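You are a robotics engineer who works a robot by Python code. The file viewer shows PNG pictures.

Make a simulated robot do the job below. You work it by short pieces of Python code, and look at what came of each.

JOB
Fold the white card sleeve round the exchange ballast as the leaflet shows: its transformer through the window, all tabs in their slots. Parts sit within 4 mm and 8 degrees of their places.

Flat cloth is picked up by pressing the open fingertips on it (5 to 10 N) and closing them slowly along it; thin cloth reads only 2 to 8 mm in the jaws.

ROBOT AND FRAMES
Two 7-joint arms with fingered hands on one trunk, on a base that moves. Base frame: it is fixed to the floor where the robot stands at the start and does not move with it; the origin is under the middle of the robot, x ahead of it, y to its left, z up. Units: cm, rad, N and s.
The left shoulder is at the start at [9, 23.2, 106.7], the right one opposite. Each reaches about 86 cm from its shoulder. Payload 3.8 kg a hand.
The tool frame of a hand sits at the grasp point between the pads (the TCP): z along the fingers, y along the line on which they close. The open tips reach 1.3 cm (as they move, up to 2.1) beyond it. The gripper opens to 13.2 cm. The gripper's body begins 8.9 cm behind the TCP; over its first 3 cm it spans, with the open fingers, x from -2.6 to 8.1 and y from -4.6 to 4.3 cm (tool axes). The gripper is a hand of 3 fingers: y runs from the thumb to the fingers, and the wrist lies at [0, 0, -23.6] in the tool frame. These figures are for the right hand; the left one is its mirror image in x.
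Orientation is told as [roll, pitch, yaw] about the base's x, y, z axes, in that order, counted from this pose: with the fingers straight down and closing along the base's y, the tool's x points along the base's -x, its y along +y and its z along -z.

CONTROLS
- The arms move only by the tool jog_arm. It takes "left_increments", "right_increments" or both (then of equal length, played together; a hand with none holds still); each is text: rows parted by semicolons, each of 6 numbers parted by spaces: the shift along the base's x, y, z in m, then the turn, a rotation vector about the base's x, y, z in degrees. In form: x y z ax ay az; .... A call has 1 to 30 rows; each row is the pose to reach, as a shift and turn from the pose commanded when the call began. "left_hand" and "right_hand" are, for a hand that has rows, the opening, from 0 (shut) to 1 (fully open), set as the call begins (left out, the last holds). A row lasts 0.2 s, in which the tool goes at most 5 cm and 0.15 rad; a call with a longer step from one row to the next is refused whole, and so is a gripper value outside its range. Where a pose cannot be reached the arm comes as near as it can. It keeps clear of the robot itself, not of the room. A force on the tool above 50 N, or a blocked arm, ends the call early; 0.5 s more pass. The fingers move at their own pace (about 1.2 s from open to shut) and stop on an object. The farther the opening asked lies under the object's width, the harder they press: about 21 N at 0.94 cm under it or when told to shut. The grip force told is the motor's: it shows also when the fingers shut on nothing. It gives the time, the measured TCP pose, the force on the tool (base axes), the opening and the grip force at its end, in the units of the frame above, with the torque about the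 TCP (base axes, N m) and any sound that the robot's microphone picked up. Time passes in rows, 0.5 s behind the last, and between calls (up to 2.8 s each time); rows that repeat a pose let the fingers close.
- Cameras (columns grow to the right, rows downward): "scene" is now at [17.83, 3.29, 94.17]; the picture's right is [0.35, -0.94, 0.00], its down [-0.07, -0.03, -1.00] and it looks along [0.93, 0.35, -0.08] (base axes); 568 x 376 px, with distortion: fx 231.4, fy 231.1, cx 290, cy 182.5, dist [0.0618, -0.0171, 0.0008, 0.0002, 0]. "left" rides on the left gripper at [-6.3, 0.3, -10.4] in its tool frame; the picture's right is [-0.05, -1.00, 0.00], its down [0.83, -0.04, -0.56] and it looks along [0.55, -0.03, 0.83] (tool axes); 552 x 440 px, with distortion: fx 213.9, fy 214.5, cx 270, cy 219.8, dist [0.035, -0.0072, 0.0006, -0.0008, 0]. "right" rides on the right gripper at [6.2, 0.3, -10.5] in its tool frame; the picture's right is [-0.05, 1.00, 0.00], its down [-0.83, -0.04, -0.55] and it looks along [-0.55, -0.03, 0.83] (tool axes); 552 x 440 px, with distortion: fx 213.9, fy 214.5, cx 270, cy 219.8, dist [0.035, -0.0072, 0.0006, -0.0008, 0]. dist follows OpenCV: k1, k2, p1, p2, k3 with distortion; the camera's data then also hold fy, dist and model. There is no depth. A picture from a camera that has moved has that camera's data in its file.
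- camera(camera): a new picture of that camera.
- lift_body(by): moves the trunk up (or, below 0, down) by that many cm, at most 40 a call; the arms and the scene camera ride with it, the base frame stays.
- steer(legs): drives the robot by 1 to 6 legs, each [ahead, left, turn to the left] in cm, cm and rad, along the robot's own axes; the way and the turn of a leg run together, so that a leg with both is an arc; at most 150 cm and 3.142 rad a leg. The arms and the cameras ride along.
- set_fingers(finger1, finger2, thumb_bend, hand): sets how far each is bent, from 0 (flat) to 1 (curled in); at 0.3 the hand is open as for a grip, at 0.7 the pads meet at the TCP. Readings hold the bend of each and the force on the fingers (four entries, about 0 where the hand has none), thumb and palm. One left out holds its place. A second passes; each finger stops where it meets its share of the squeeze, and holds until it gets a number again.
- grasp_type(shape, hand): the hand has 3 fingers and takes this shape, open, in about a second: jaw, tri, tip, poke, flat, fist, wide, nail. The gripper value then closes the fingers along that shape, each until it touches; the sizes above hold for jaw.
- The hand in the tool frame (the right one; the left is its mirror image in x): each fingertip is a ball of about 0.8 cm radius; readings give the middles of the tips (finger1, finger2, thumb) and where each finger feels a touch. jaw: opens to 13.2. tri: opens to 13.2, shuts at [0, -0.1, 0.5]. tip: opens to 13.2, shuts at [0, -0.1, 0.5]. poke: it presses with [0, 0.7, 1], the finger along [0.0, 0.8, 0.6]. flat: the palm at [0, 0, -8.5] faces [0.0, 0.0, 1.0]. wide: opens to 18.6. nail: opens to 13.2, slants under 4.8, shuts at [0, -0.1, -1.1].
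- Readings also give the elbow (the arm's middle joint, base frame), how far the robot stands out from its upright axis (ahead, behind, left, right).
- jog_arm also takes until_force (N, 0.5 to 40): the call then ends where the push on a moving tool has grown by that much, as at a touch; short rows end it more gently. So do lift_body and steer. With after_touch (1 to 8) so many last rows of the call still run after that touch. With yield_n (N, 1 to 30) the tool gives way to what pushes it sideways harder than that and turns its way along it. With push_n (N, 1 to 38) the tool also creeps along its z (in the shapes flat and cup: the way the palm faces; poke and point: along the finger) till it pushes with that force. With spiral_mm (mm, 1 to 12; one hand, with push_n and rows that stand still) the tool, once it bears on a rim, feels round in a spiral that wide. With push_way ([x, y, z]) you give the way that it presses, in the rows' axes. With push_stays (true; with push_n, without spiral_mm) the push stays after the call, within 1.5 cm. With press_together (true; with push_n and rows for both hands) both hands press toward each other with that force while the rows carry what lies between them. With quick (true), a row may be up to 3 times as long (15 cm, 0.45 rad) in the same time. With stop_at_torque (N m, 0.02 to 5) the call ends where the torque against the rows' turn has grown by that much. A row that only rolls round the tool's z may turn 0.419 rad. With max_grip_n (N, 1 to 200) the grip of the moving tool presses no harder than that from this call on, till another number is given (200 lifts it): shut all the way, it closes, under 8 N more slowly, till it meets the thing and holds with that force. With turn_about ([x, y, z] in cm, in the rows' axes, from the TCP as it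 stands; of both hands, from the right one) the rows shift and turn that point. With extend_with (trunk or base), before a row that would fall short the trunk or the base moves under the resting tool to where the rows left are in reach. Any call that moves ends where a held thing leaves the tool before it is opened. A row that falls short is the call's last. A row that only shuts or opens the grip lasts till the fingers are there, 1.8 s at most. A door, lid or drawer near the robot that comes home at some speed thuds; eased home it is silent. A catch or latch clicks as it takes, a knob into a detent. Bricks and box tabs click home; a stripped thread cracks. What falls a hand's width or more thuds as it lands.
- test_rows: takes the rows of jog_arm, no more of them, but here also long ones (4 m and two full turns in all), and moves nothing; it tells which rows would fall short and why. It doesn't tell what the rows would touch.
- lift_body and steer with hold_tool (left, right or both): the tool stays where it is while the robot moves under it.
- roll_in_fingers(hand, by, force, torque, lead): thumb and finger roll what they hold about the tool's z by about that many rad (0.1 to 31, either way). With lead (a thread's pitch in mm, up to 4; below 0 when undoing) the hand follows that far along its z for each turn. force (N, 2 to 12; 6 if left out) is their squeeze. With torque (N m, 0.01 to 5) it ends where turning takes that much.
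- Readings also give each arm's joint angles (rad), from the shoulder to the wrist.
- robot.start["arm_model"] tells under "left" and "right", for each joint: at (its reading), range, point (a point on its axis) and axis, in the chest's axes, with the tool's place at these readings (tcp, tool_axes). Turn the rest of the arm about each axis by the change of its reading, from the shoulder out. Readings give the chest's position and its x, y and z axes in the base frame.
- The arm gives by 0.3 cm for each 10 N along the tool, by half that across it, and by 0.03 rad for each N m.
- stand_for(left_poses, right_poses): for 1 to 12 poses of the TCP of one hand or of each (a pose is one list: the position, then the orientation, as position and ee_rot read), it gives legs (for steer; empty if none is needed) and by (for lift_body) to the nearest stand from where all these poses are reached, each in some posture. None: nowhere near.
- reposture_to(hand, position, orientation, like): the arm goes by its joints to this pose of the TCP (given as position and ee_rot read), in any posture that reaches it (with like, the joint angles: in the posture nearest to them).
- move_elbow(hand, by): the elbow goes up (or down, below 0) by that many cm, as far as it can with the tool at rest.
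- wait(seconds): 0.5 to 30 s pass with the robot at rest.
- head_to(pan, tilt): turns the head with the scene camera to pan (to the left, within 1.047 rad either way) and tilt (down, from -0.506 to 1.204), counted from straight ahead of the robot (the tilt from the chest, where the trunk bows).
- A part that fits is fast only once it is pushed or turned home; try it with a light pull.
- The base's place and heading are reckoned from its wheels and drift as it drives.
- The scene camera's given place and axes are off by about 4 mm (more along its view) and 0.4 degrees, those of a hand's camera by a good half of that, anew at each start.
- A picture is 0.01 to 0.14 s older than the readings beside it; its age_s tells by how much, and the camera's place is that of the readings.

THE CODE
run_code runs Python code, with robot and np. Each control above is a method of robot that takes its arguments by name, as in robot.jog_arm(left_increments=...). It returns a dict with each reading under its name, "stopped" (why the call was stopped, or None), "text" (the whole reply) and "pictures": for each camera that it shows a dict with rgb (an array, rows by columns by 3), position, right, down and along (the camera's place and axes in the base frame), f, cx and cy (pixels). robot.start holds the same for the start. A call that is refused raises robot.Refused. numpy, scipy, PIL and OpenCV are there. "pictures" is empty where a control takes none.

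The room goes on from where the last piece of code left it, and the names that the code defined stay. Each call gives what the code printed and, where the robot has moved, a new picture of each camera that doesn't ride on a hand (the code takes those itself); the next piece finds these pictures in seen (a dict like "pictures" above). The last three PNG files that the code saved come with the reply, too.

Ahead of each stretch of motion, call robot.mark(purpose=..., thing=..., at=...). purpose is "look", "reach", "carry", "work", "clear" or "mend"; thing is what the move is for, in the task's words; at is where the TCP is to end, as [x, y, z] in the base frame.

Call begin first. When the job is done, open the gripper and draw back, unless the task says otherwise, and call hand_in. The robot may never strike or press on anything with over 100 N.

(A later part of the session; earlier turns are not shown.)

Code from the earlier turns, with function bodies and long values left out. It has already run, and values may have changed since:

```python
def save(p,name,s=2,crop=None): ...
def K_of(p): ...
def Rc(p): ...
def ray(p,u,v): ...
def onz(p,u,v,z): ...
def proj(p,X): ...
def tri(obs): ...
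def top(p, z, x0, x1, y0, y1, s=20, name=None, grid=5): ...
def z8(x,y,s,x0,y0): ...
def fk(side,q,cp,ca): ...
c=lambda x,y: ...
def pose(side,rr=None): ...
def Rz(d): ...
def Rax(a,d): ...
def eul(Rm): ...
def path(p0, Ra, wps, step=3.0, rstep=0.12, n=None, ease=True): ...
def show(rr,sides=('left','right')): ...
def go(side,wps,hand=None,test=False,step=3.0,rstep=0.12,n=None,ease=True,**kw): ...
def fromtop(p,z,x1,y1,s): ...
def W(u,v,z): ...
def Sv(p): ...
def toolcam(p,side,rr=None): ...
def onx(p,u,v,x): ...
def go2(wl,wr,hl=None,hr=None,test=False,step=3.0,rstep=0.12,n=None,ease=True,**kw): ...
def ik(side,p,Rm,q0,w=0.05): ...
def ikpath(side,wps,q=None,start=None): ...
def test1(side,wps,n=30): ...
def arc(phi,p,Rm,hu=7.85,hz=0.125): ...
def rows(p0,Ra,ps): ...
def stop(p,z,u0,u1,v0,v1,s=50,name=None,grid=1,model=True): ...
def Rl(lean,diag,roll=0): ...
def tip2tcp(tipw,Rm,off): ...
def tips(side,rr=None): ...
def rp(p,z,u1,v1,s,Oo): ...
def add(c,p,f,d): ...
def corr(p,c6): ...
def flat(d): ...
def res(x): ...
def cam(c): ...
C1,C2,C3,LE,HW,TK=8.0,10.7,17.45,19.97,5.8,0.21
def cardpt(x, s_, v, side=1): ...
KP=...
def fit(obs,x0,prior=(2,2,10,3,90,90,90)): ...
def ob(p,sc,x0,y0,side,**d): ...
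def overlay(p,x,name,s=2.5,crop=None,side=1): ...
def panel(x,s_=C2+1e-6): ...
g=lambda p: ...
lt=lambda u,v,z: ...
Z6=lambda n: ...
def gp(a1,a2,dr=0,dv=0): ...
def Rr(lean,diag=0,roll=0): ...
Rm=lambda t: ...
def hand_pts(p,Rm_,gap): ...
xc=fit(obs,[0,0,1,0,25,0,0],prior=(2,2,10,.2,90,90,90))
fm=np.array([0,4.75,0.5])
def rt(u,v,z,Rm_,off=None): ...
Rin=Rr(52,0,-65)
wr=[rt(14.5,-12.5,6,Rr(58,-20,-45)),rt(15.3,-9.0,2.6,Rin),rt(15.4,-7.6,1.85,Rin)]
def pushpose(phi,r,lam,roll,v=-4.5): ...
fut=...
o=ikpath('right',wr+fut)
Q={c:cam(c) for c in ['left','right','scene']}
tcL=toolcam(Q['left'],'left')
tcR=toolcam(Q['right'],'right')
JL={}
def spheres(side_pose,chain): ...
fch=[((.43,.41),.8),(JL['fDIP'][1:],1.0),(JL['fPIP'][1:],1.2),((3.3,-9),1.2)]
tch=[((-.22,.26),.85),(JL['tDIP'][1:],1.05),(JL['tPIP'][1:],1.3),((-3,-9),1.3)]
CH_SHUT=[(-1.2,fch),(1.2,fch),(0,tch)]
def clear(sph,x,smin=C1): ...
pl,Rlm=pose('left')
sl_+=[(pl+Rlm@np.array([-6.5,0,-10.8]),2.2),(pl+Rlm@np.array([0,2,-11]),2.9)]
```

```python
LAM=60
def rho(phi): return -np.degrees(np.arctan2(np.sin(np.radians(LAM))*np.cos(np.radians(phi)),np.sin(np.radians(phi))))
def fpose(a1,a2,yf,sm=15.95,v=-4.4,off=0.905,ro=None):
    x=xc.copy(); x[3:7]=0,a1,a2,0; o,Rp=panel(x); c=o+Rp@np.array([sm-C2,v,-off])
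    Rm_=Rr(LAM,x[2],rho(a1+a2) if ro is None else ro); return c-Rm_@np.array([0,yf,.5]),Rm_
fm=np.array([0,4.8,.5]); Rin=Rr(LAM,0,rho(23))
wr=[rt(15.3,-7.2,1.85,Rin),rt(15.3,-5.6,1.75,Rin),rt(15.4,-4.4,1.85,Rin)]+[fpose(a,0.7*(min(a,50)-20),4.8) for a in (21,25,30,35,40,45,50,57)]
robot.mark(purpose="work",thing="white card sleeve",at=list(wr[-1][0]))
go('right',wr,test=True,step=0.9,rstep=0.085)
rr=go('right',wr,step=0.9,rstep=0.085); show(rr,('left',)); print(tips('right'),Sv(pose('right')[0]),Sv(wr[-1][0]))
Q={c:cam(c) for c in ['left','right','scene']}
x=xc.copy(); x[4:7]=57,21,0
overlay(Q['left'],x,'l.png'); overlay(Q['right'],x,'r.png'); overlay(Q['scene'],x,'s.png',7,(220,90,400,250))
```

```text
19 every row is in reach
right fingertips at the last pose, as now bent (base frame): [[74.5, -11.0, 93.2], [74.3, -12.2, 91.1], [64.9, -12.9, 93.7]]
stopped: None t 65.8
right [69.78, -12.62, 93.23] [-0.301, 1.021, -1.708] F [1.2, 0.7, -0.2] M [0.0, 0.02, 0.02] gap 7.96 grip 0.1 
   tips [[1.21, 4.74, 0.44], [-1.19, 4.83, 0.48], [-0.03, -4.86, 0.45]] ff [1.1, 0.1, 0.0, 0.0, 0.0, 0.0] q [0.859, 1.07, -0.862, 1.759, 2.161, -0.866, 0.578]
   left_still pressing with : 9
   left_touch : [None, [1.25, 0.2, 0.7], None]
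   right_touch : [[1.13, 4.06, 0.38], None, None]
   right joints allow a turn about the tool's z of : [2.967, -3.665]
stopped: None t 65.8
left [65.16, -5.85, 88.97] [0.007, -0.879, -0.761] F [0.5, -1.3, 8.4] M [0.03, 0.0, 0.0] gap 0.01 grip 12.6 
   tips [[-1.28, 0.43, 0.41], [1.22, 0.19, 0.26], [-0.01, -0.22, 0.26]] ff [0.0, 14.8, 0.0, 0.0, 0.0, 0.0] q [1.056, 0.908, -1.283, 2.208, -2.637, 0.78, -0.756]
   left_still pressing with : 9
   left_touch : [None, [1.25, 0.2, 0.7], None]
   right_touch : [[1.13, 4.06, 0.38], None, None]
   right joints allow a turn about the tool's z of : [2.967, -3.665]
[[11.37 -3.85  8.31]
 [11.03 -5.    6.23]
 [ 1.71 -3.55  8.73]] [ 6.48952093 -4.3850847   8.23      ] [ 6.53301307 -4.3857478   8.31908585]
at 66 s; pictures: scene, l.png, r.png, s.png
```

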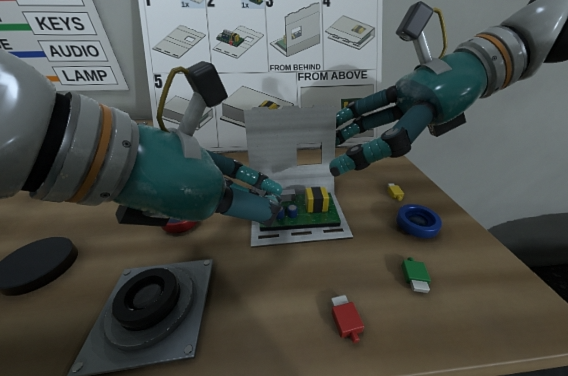

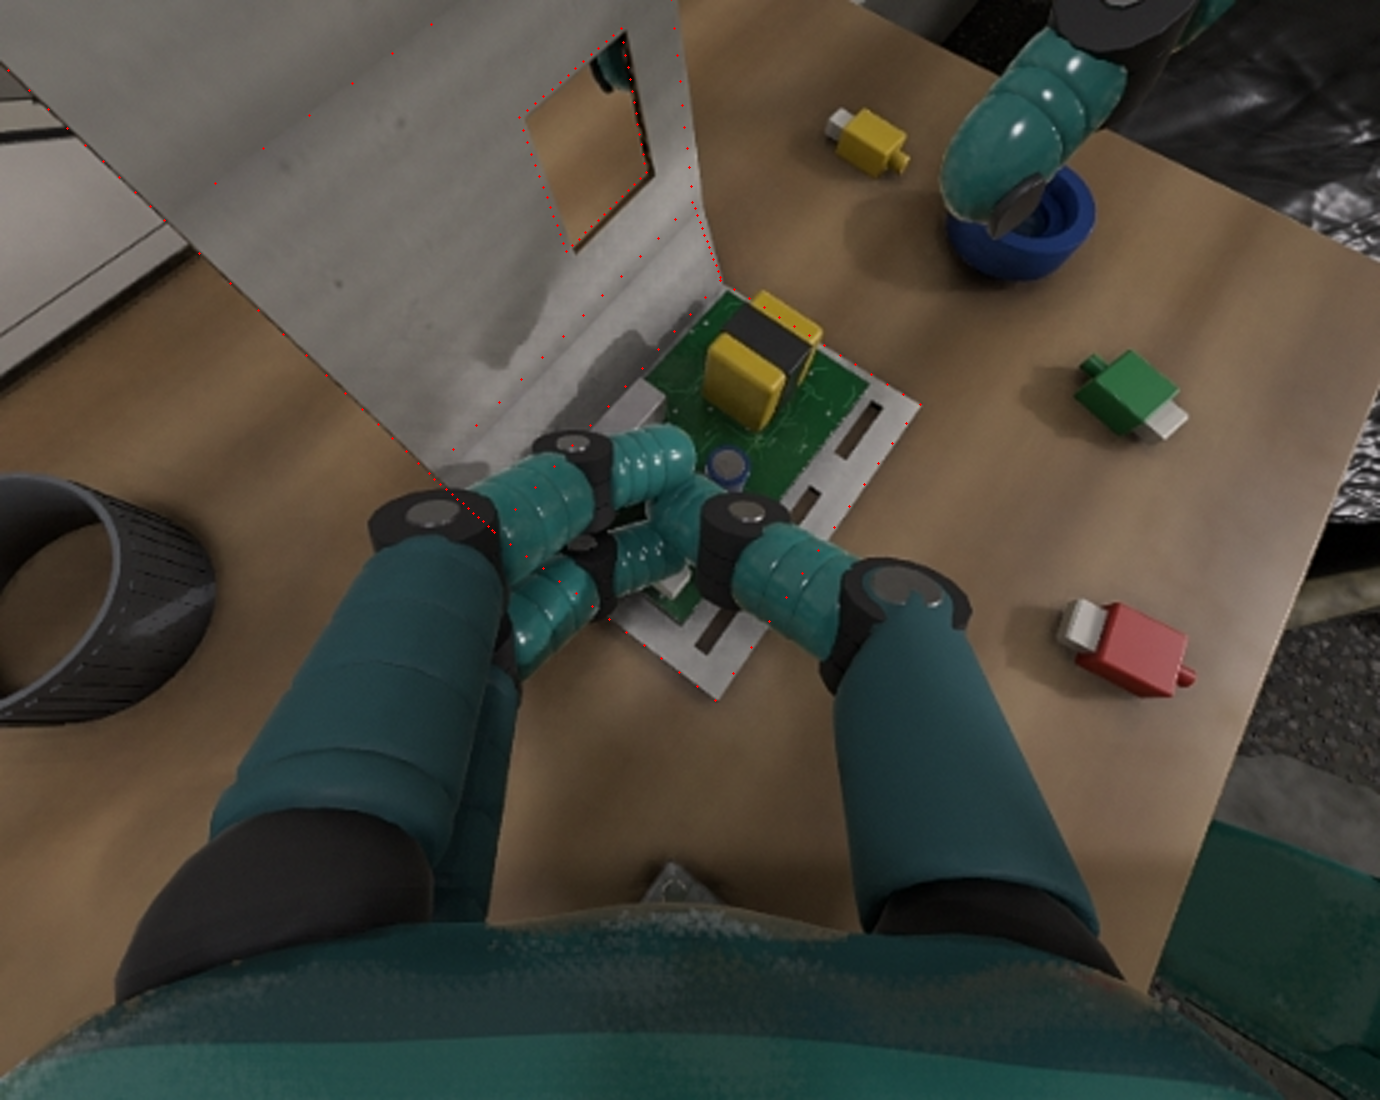

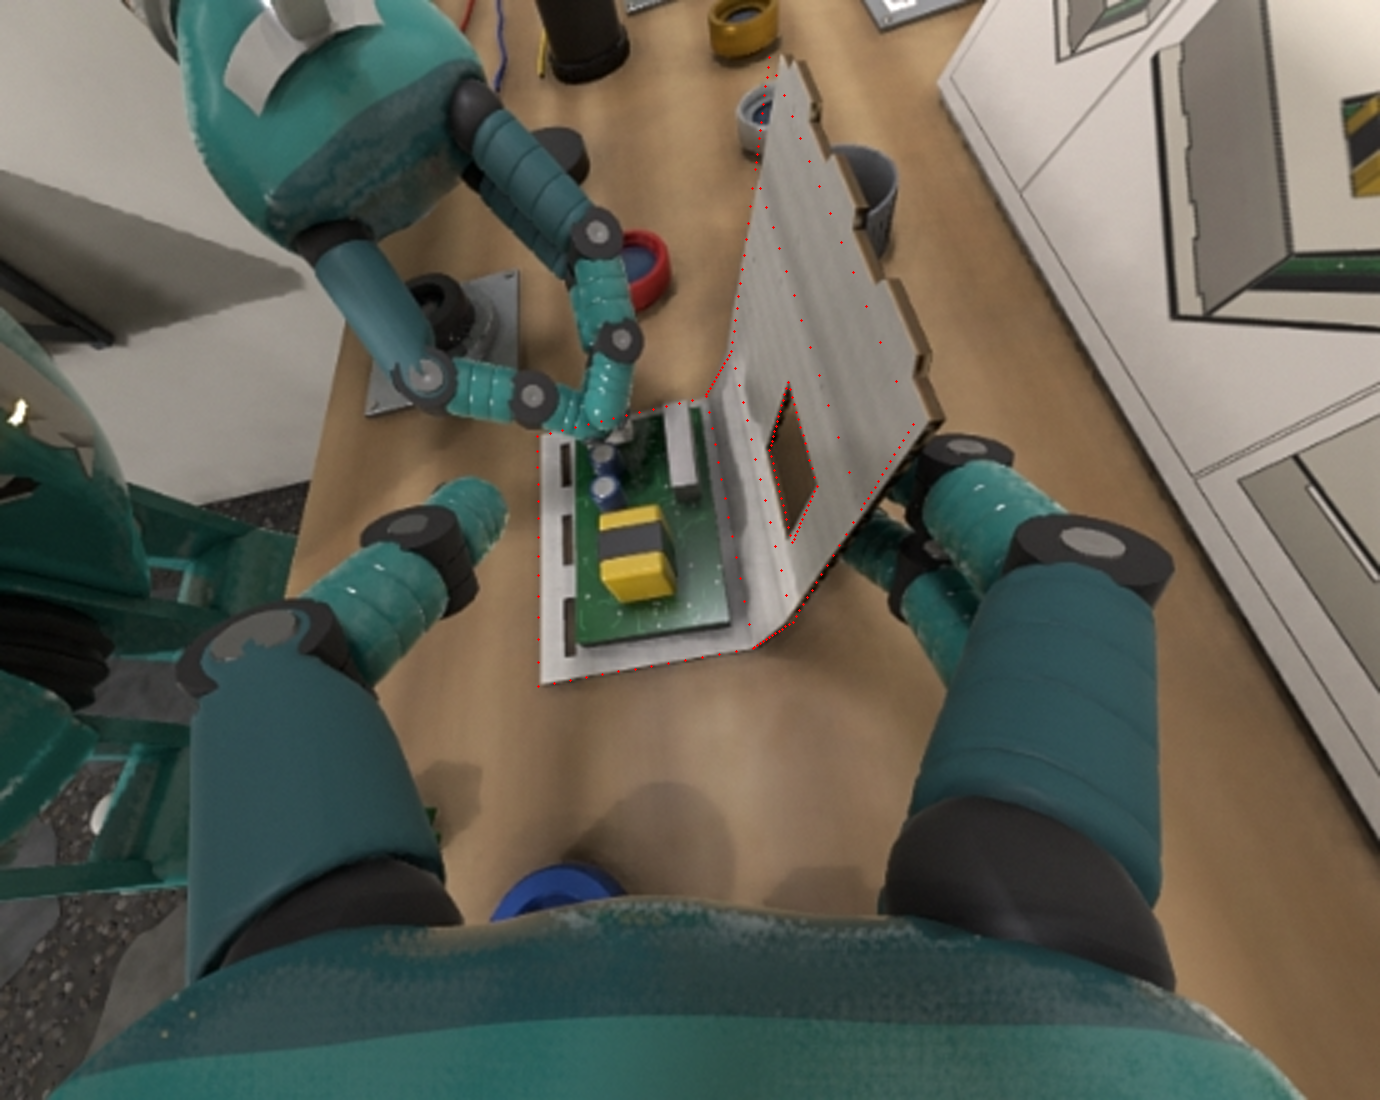

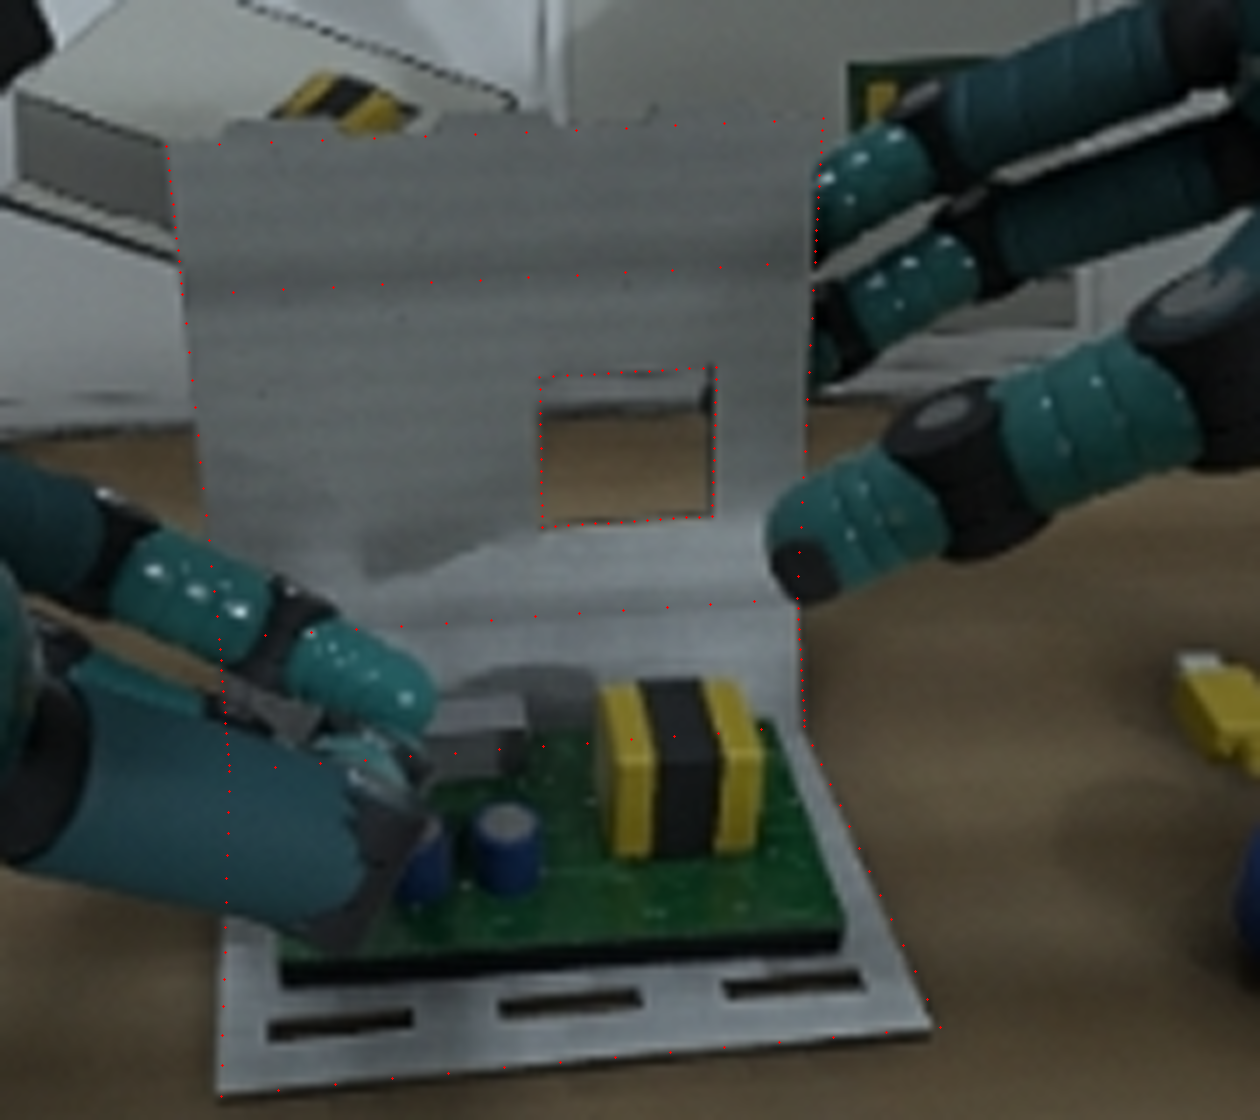

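```python
obs=ob(Q['right'],2.5,0,0,1,FL=(776,66),FR=(929,426),wFL=(788,385),wFR=(817,485),wNL=(768,452),wNR=(792,541),NR=(540,685),c1R=(752,648),c2L=(730,360),c1L=(707,398))+ob(Q['left'],2.5,0,0,1,NR=(921,405),NL=(717,699),wNL=(574,255),wNR=(655,176),wFL=(526,119),wFR=(627,31),s3=(860,430))+ob(Q['scene'],7,220,90,1,FL=(166,143),FR=(819,118),NR=(932,1027),NL=(216,1095),wNL=(541,529),wNR=(715,516),wFL=(538,378),wFR=(715,364))
xc=fit(obs,[0,0,0,0,57,20,0],prior=(2,2,10,.2,90,90,90))
F2=np.array([-1.19,4.8,.48])
def fball(a1,a2,a3,s_,v,tilt=0,x0=None):
    x=(xc if x0 is None else x0).copy(); x[3:7]=0,a1,a2,a3; o,Rp=panel(x,s_)
    return o+Rp@np.array([.8*np.sin(np.radians(tilt)),v,-TK/2-.8*np.cos(np.radians(tilt))])
def f2pose(c,ro=0): Rm_=Rr(LAM,xc[2],ro); return c-Rm_@F2,Rm_
wr=[f2pose(fball(62,20,0,15.7,-4.95),-7),f2pose(fball(68,20,0,16.8,-4.4),-2),f2pose(fball(74,21,3,18.0,-3.2)),f2pose(fball(79,21.5,5,19.1,-2.2)),f2pose(fball(83,22,6,LE,-1.9)),f2pose(fball(85,22,6,LE,-1.9,27))]
for w in wr: print(hand_pts(*w,8))
go('right',wr,test=True,step=0.8,rstep=0.085)
```

```text
x [-2.500e-01 -3.000e-02  4.000e-02 -4.600e-01  5.851e+01  1.969e+01
 -6.630e+00] rms 1.36
{'f1': [10.9, -3.8, 9.4], 'f2': [10.6, -5.0, 7.3], 'th': [1.2, -3.9, 9.4], 'fPIP1': [12.1, -8.3, 11.8], 'fPIP2': [11.8, -9.5, 9.7], 'thPIP': [-0.2, -8.0, 12.0], 'cam': [6.9, -10.1, 20.4], 'box': [5.5, -15.8, 10.5], 'wrist': [6.0, -24.9, 20.9]}
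{'f1': [10.0, -3.2, 10.7], 'f2': [9.9, -4.4, 8.7], 'th': [0.3, -3.7, 10.0], 'fPIP1': [11.2, -7.6, 13.2], 'fPIP2': [11.1, -8.8, 11.2], 'thPIP': [-1.1, -8.0, 12.5], 'cam': [5.4, -9.8, 21.4], 'box': [5.0, -15.5, 11.4], 'wrist': [5.1, -24.6, 21.9]}
{'f1': [8.7, -2.0, 12.2], 'f2': [8.7, -3.2, 10.1], 'th': [-0.9, -2.7, 11.2], 'fPIP1': [10.0, -6.4, 14.7], 'fPIP2': [10.0, -7.6, 12.6], 'thPIP': [-2.3, -6.9, 13.6], 'cam': [3.9, -8.6, 22.7], 'box': [3.9, -14.4, 12.7], 'wrist': [3.9, -23.5, 23.2]}
{'f1': [7.5, -1.0, 13.3], 'f2': [7.5, -2.2, 11.2], 'th': [-2.1, -1.7, 12.3], 'fPIP1': [8.7, -5.4, 15.8], 'fPIP2': [8.7, -6.6, 13.8], 'thPIP': [-3.6, -5.9, 14.7], 'cam': [2.7, -7.6, 23.8], 'box': [2.7, -13.4, 13.8], 'wrist': [2.7, -22.5, 24.3]}
{'f1': [6.3, -0.7, 14.0], 'f2': [6.3, -1.9, 12.0], 'th': [-3.3, -1.4, 13.1], 'fPIP1': [7.5, -5.1, 16.6], 'fPIP2': [7.5, -6.3, 14.5], 'thPIP': [-4.8, -5.7, 15.5], 'cam': [1.5, -7.3, 24.6], 'box': [1.5, -13.1, 14.6], 'wrist': [1.5, -22.2, 25.1]}
{'f1': [5.6, -0.7, 14.3], 'f2': [5.6, -1.9, 12.2], 'th': [-4.0, -1.4, 13.3], 'fPIP1': [6.9, -5.1, 16.8], 'fPIP2': [6.9, -6.3, 14.8], 'thPIP': [-5.4, -5.7, 15.7], 'cam': [0.8, -7.3, 24.8], 'box': [0.8, -13.1, 14.8], 'wrist': [0.9, -22.2, 25.3]}
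13 every row is in reach
right fingertips at the last pose, as now bent (base frame): [[68.1, -9.2, 99.2], [68.4, -10.4, 97.1], [58.9, -12.0, 98.2]]
at 66 s; pictures: scene
```

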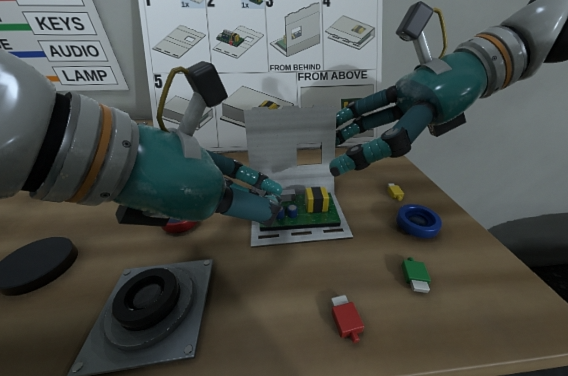

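```python
robot.mark(purpose="work",thing="white card sleeve",at=list(wr[-1][0]))
rr=go('right',wr,step=0.8,rstep=0.085); print(tips('right'),Sv(pose('right')[0]),Sv(wr[-1][0]))
Q={c:cam(c) for c in ['left','right','scene']}
x=xc.copy(); x[3:7]=0,85,22,6
overlay(Q['left'],x,'l.png'); overlay(Q['right'],x,'r.png',4,(130,60,430,380)); overlay(Q['scene'],x,'s.png',7,(220,80,400,250))
```

```text
stopped: None t 68.7
right [63.75, -11.27, 98.39] [-0.013, 1.044, -1.366] F [0.8, -0.5, -0.3] M [0.03, 0.0, -0.03] gap 8.0 grip 0.0 
   tips [[1.26, 4.83, 0.5], [-1.19, 4.83, 0.48], [-0.03, -4.86, 0.45]] ff [0.1, 0.7, 0.0, 0.0, 0.0, 0.0] q [0.888, 1.178, -0.855, 2.054, 2.07, -0.757, 0.667]
   left_still pressing with : 9
   left_touch : [None, [1.22, 0.17, 0.7], None]
   right_touch : [None, [-1.42, 4.08, 0.74], None]
   right joints allow a turn about the tool's z of : [2.967, -3.84]
[[ 5.73 -0.71 14.2 ]
 [ 5.71 -1.96 12.09]
 [-3.97 -1.4  13.17]] [ 0.89007978 -1.7717231  13.39      ] [ 0.83891274 -1.7490935  13.49388757]
at 69 s; pictures: scene, l.png, r.png, s.png
```

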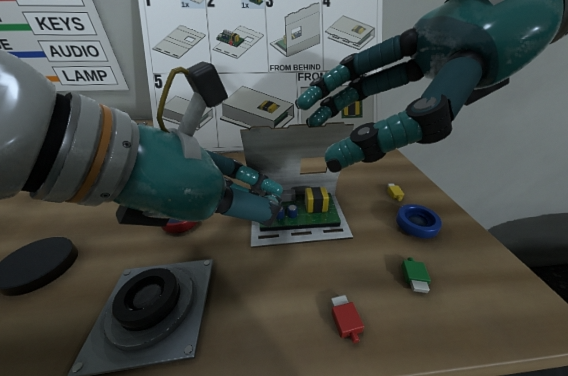

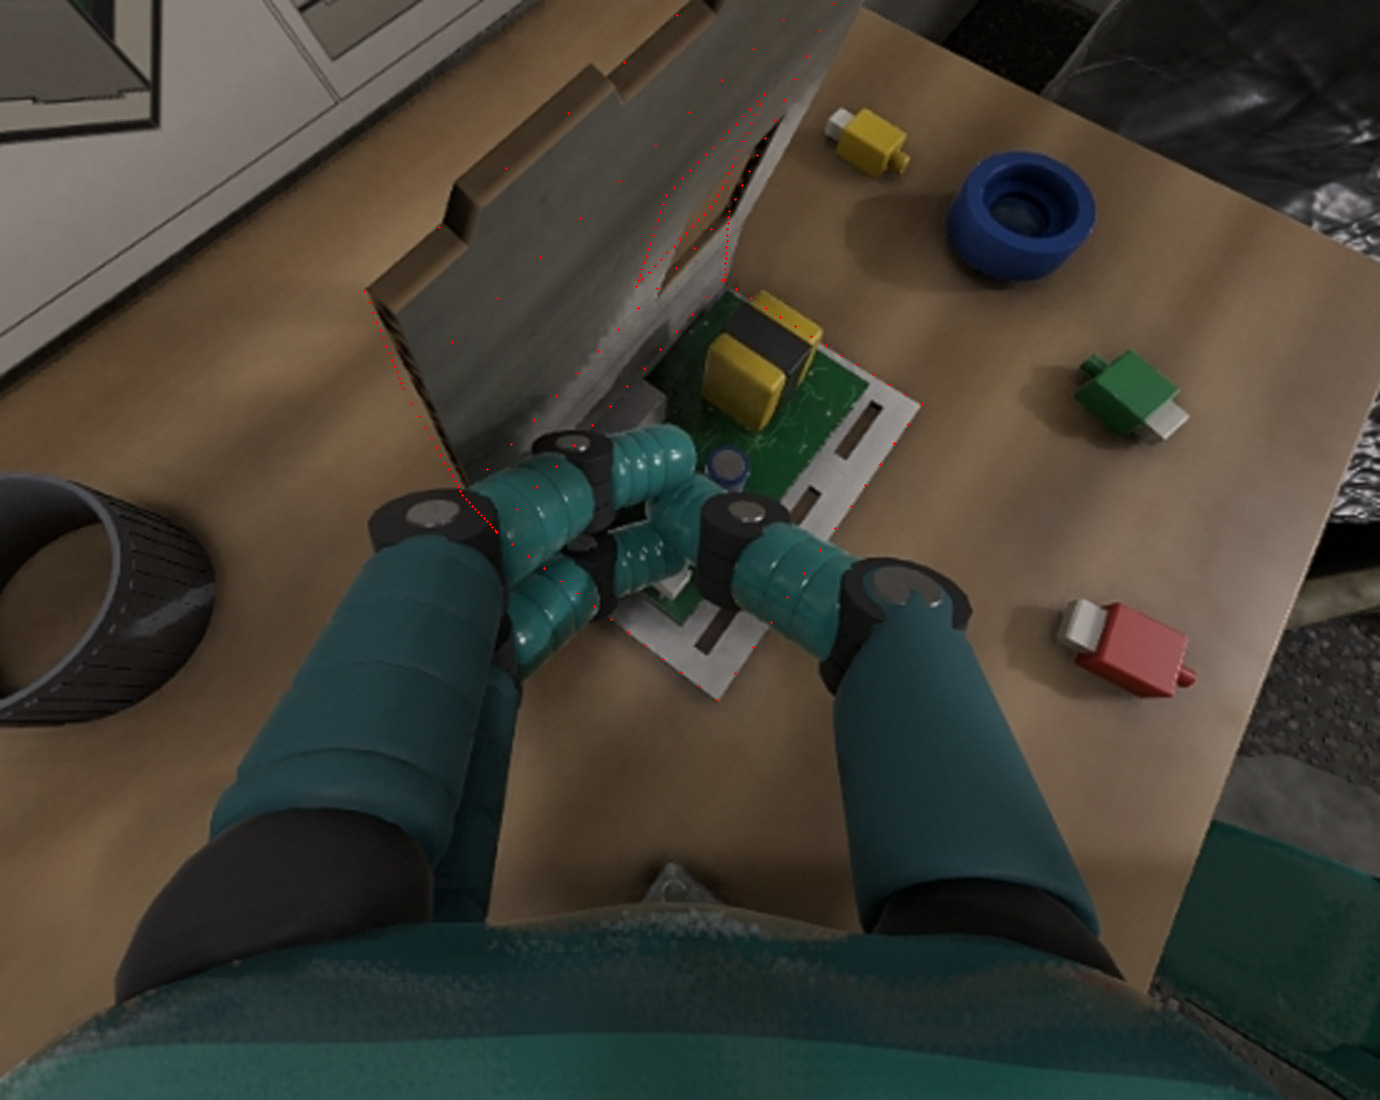

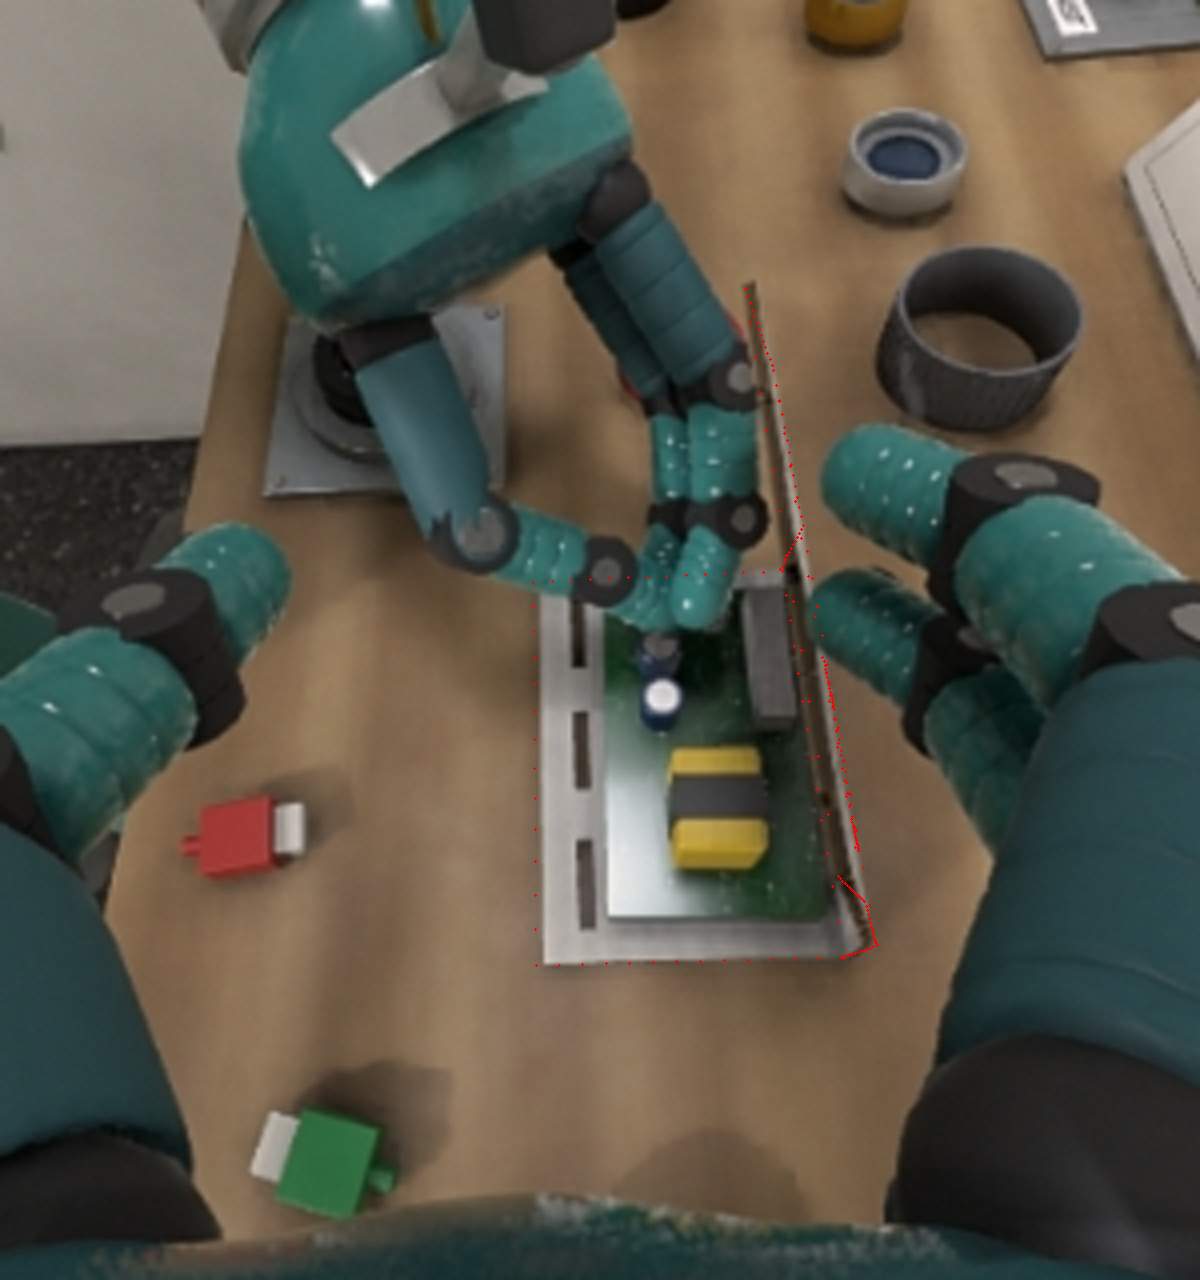

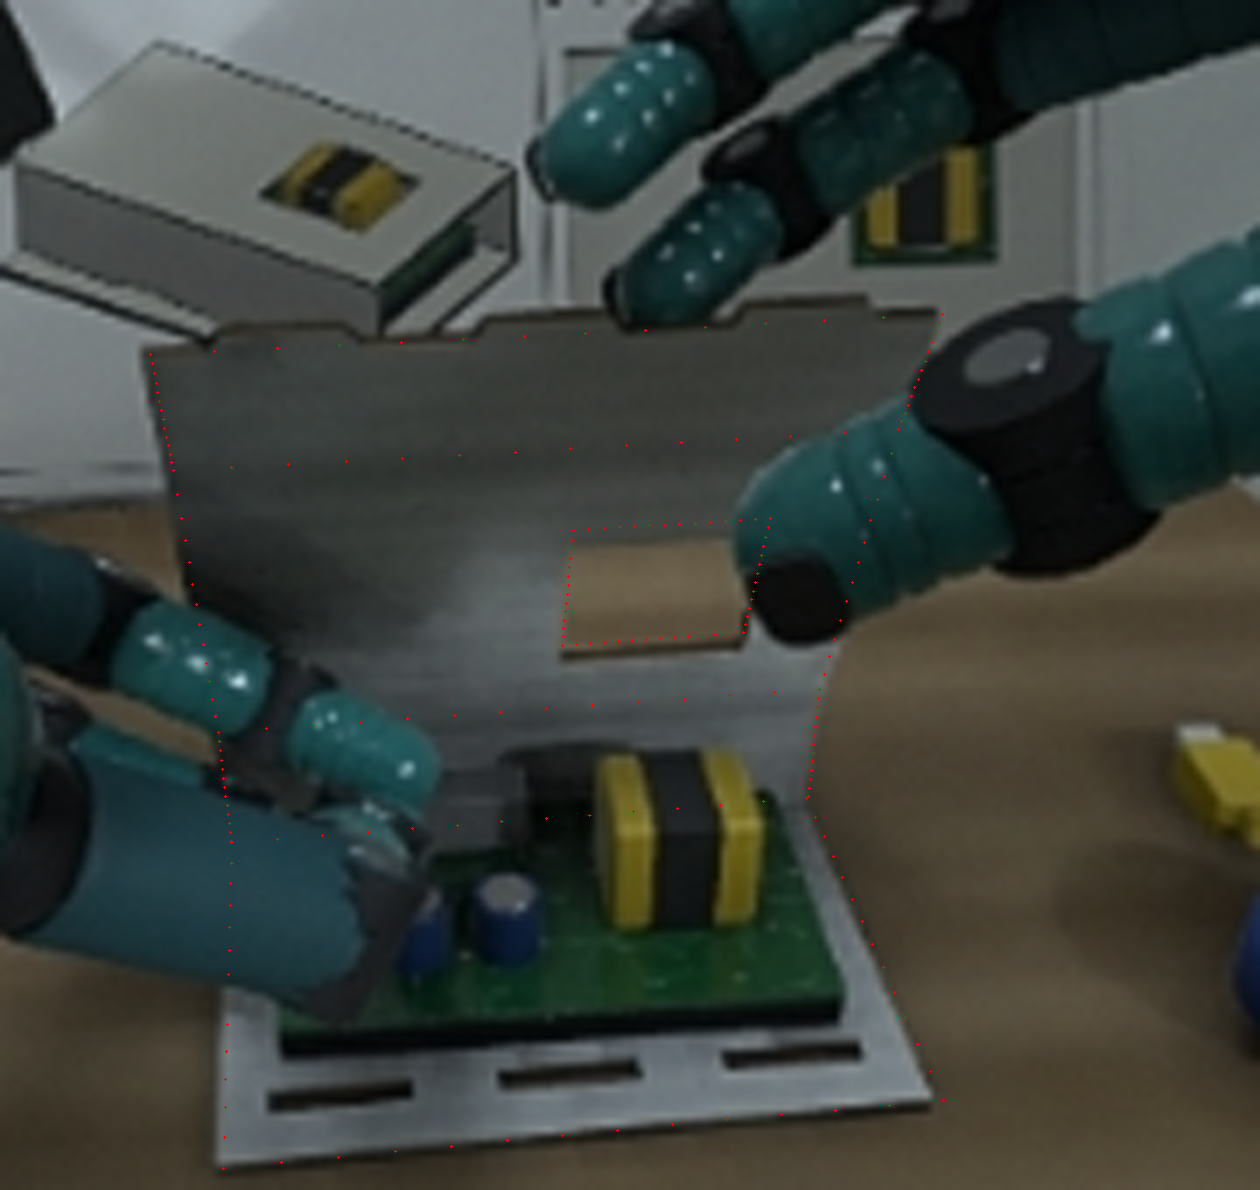

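```python
import inspect
Q={c:cam(c) for c in ['scene','left','right']}
x=np.array(list(xc[:3])+[0,np.radians(88),np.radians(21),np.radians(4)])
print(xc)
save(Q['scene'],'s.png',7,(220,80,400,250))
save(Q['left'],'l.png',2)
save(Q['right'],'r.png',2)
```

```text
[-2.50306695e-01 -2.91399732e-02  3.88764945e-02 -4.64813144e-01
  5.85104139e+01  1.96908100e+01 -6.62540604e+00]
at 69 s; pictures: s.png, l.png, r.png
```

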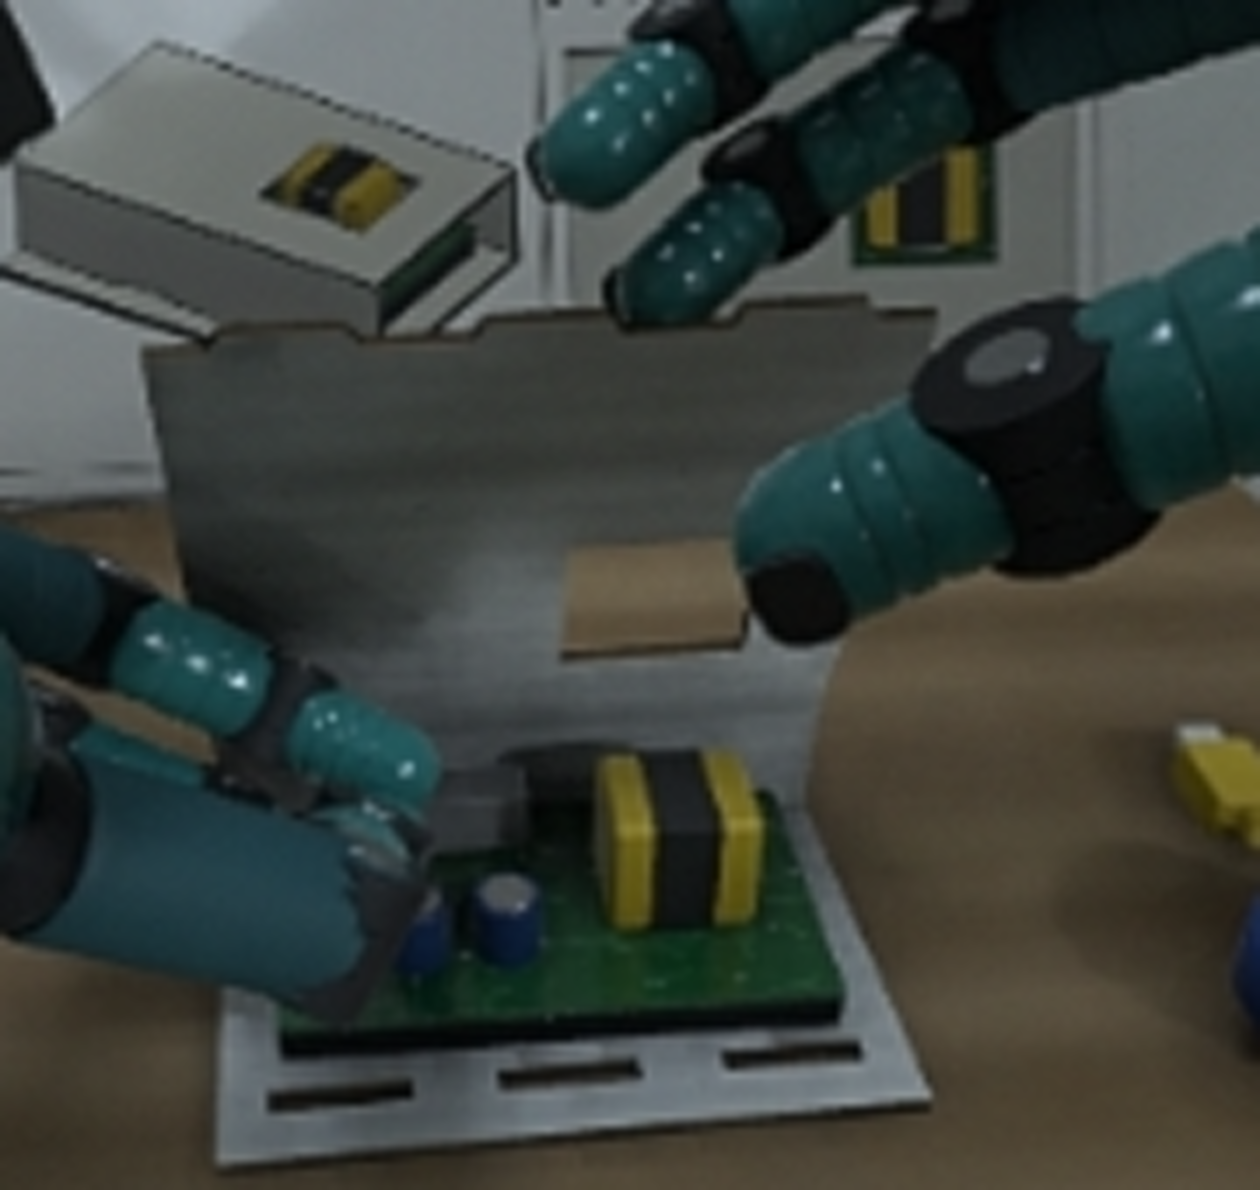

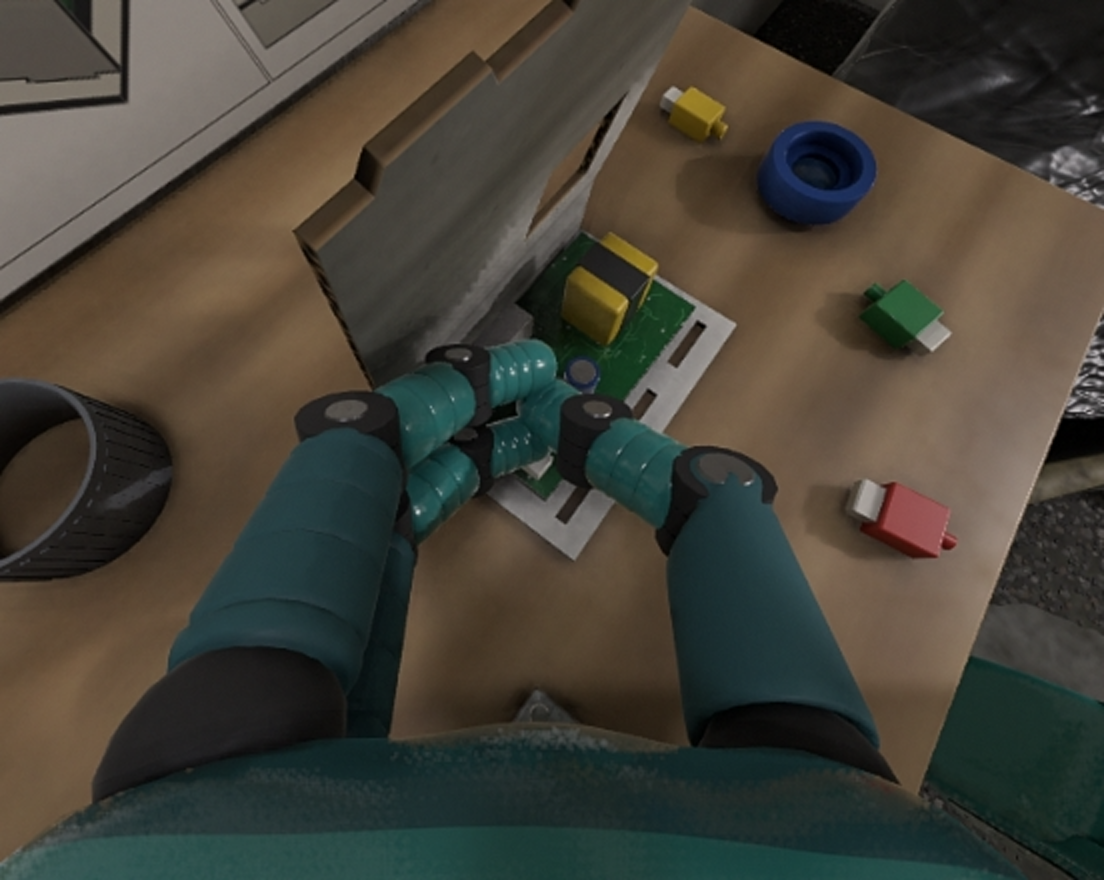

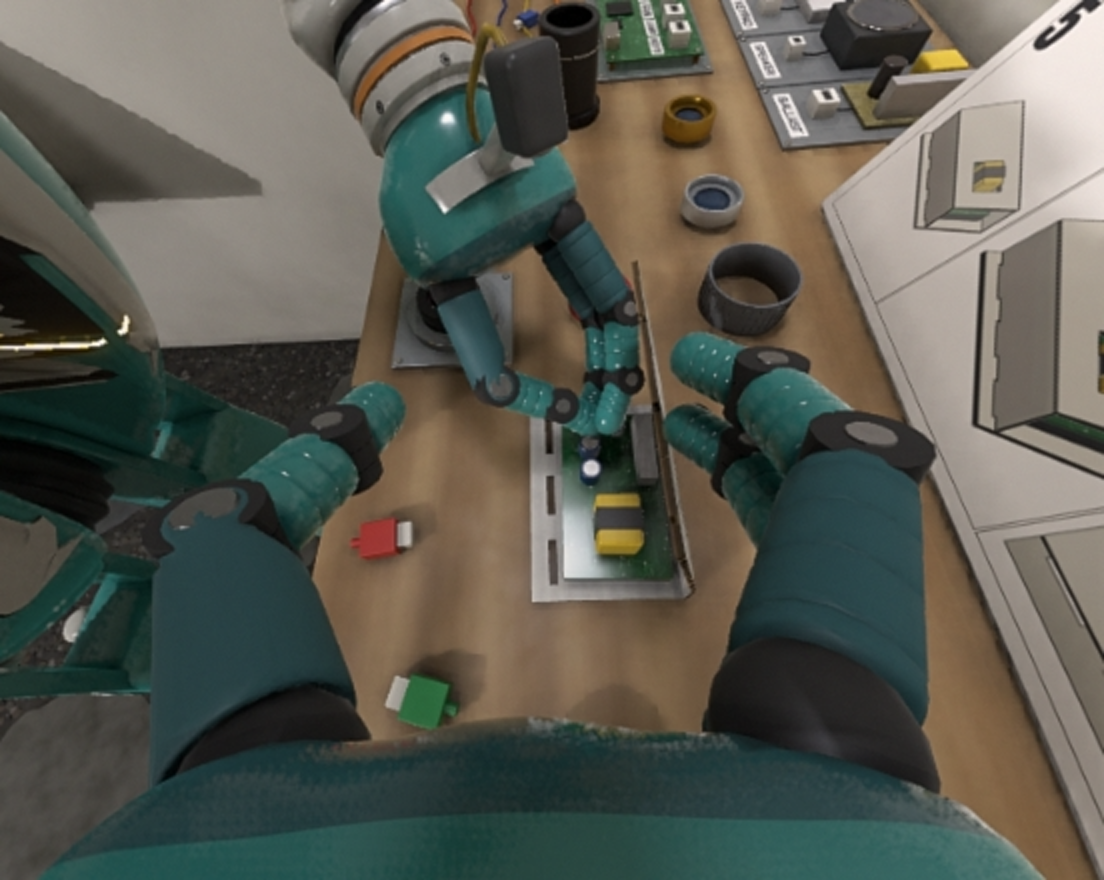

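```python
print(KP)
obs=ob(Q['scene'],7,220,80,1,NL=(217,1165),NR=(932,1102),FL=(144,355),FR=(937,318),wNL=(562,659),wNR=(745,645),wFL=(565,548),c1R=(808,808))
obs+=ob(Q['left'],2,0,0,1,NL=(575,558),NR=(736,324),FL=(309,252),c1R=(582,232))
obs+=ob(Q['right'],2,0,0,1,NR=(532,601),c1R=(686,596),FL=(634,263))
x=fit(obs,[-.25,-.03,.04,0,88,21,4],prior=(.3,.3,2,.3,90,90,90))
overlay(Q['scene'],x,'s.png',7,(220,80,400,250))
overlay(Q['left'],x,'l.png',3,(120,0,420,300))
overlay(Q['right'],x,'r.png',5,(230,110,400,320))
print(tips('right'),tips('left'), Sv(fball(x[4],x[5],x[6],LE,-1.96,25,x)))
```

```text
{'NL': (0, 5.8), 'NR': (0, -5.8), 'FL': (19.97, 5.8), 'FR': (19.97, -5.8), 'wNL': (12.62, -0.62), 'wNR': (12.62, -4), 'wFL': (15.59, -0.62), 'wFR': (15.59, -4), 's1': (1.18, 3.8), 's2': (1.18, 0), 's3': (1.18, -3.8), 'c1L': (8.0, 5.8), 'c1R': (8.0, -5.8), 'c2L': (10.7, 5.8), 'c2R': (10.7, -5.8), 'c3L': (17.45, 5.8), 'c3R': (17.45, -5.8)}
x [-0.25 -0.    0.2  -0.7  88.32 21.97 -2.28] rms 1.96
[[ 5.73 -0.71 14.2 ]
 [ 5.71 -1.96 12.09]
 [-3.97 -1.4  13.17]] [[4.42 2.53 4.7 ]
 [3.27 3.81 2.87]
 [3.37 2.92 3.81]] [ 5.40314112 -1.94550337 12.10979338]
at 69 s; pictures: s.png, l.png, r.png
```

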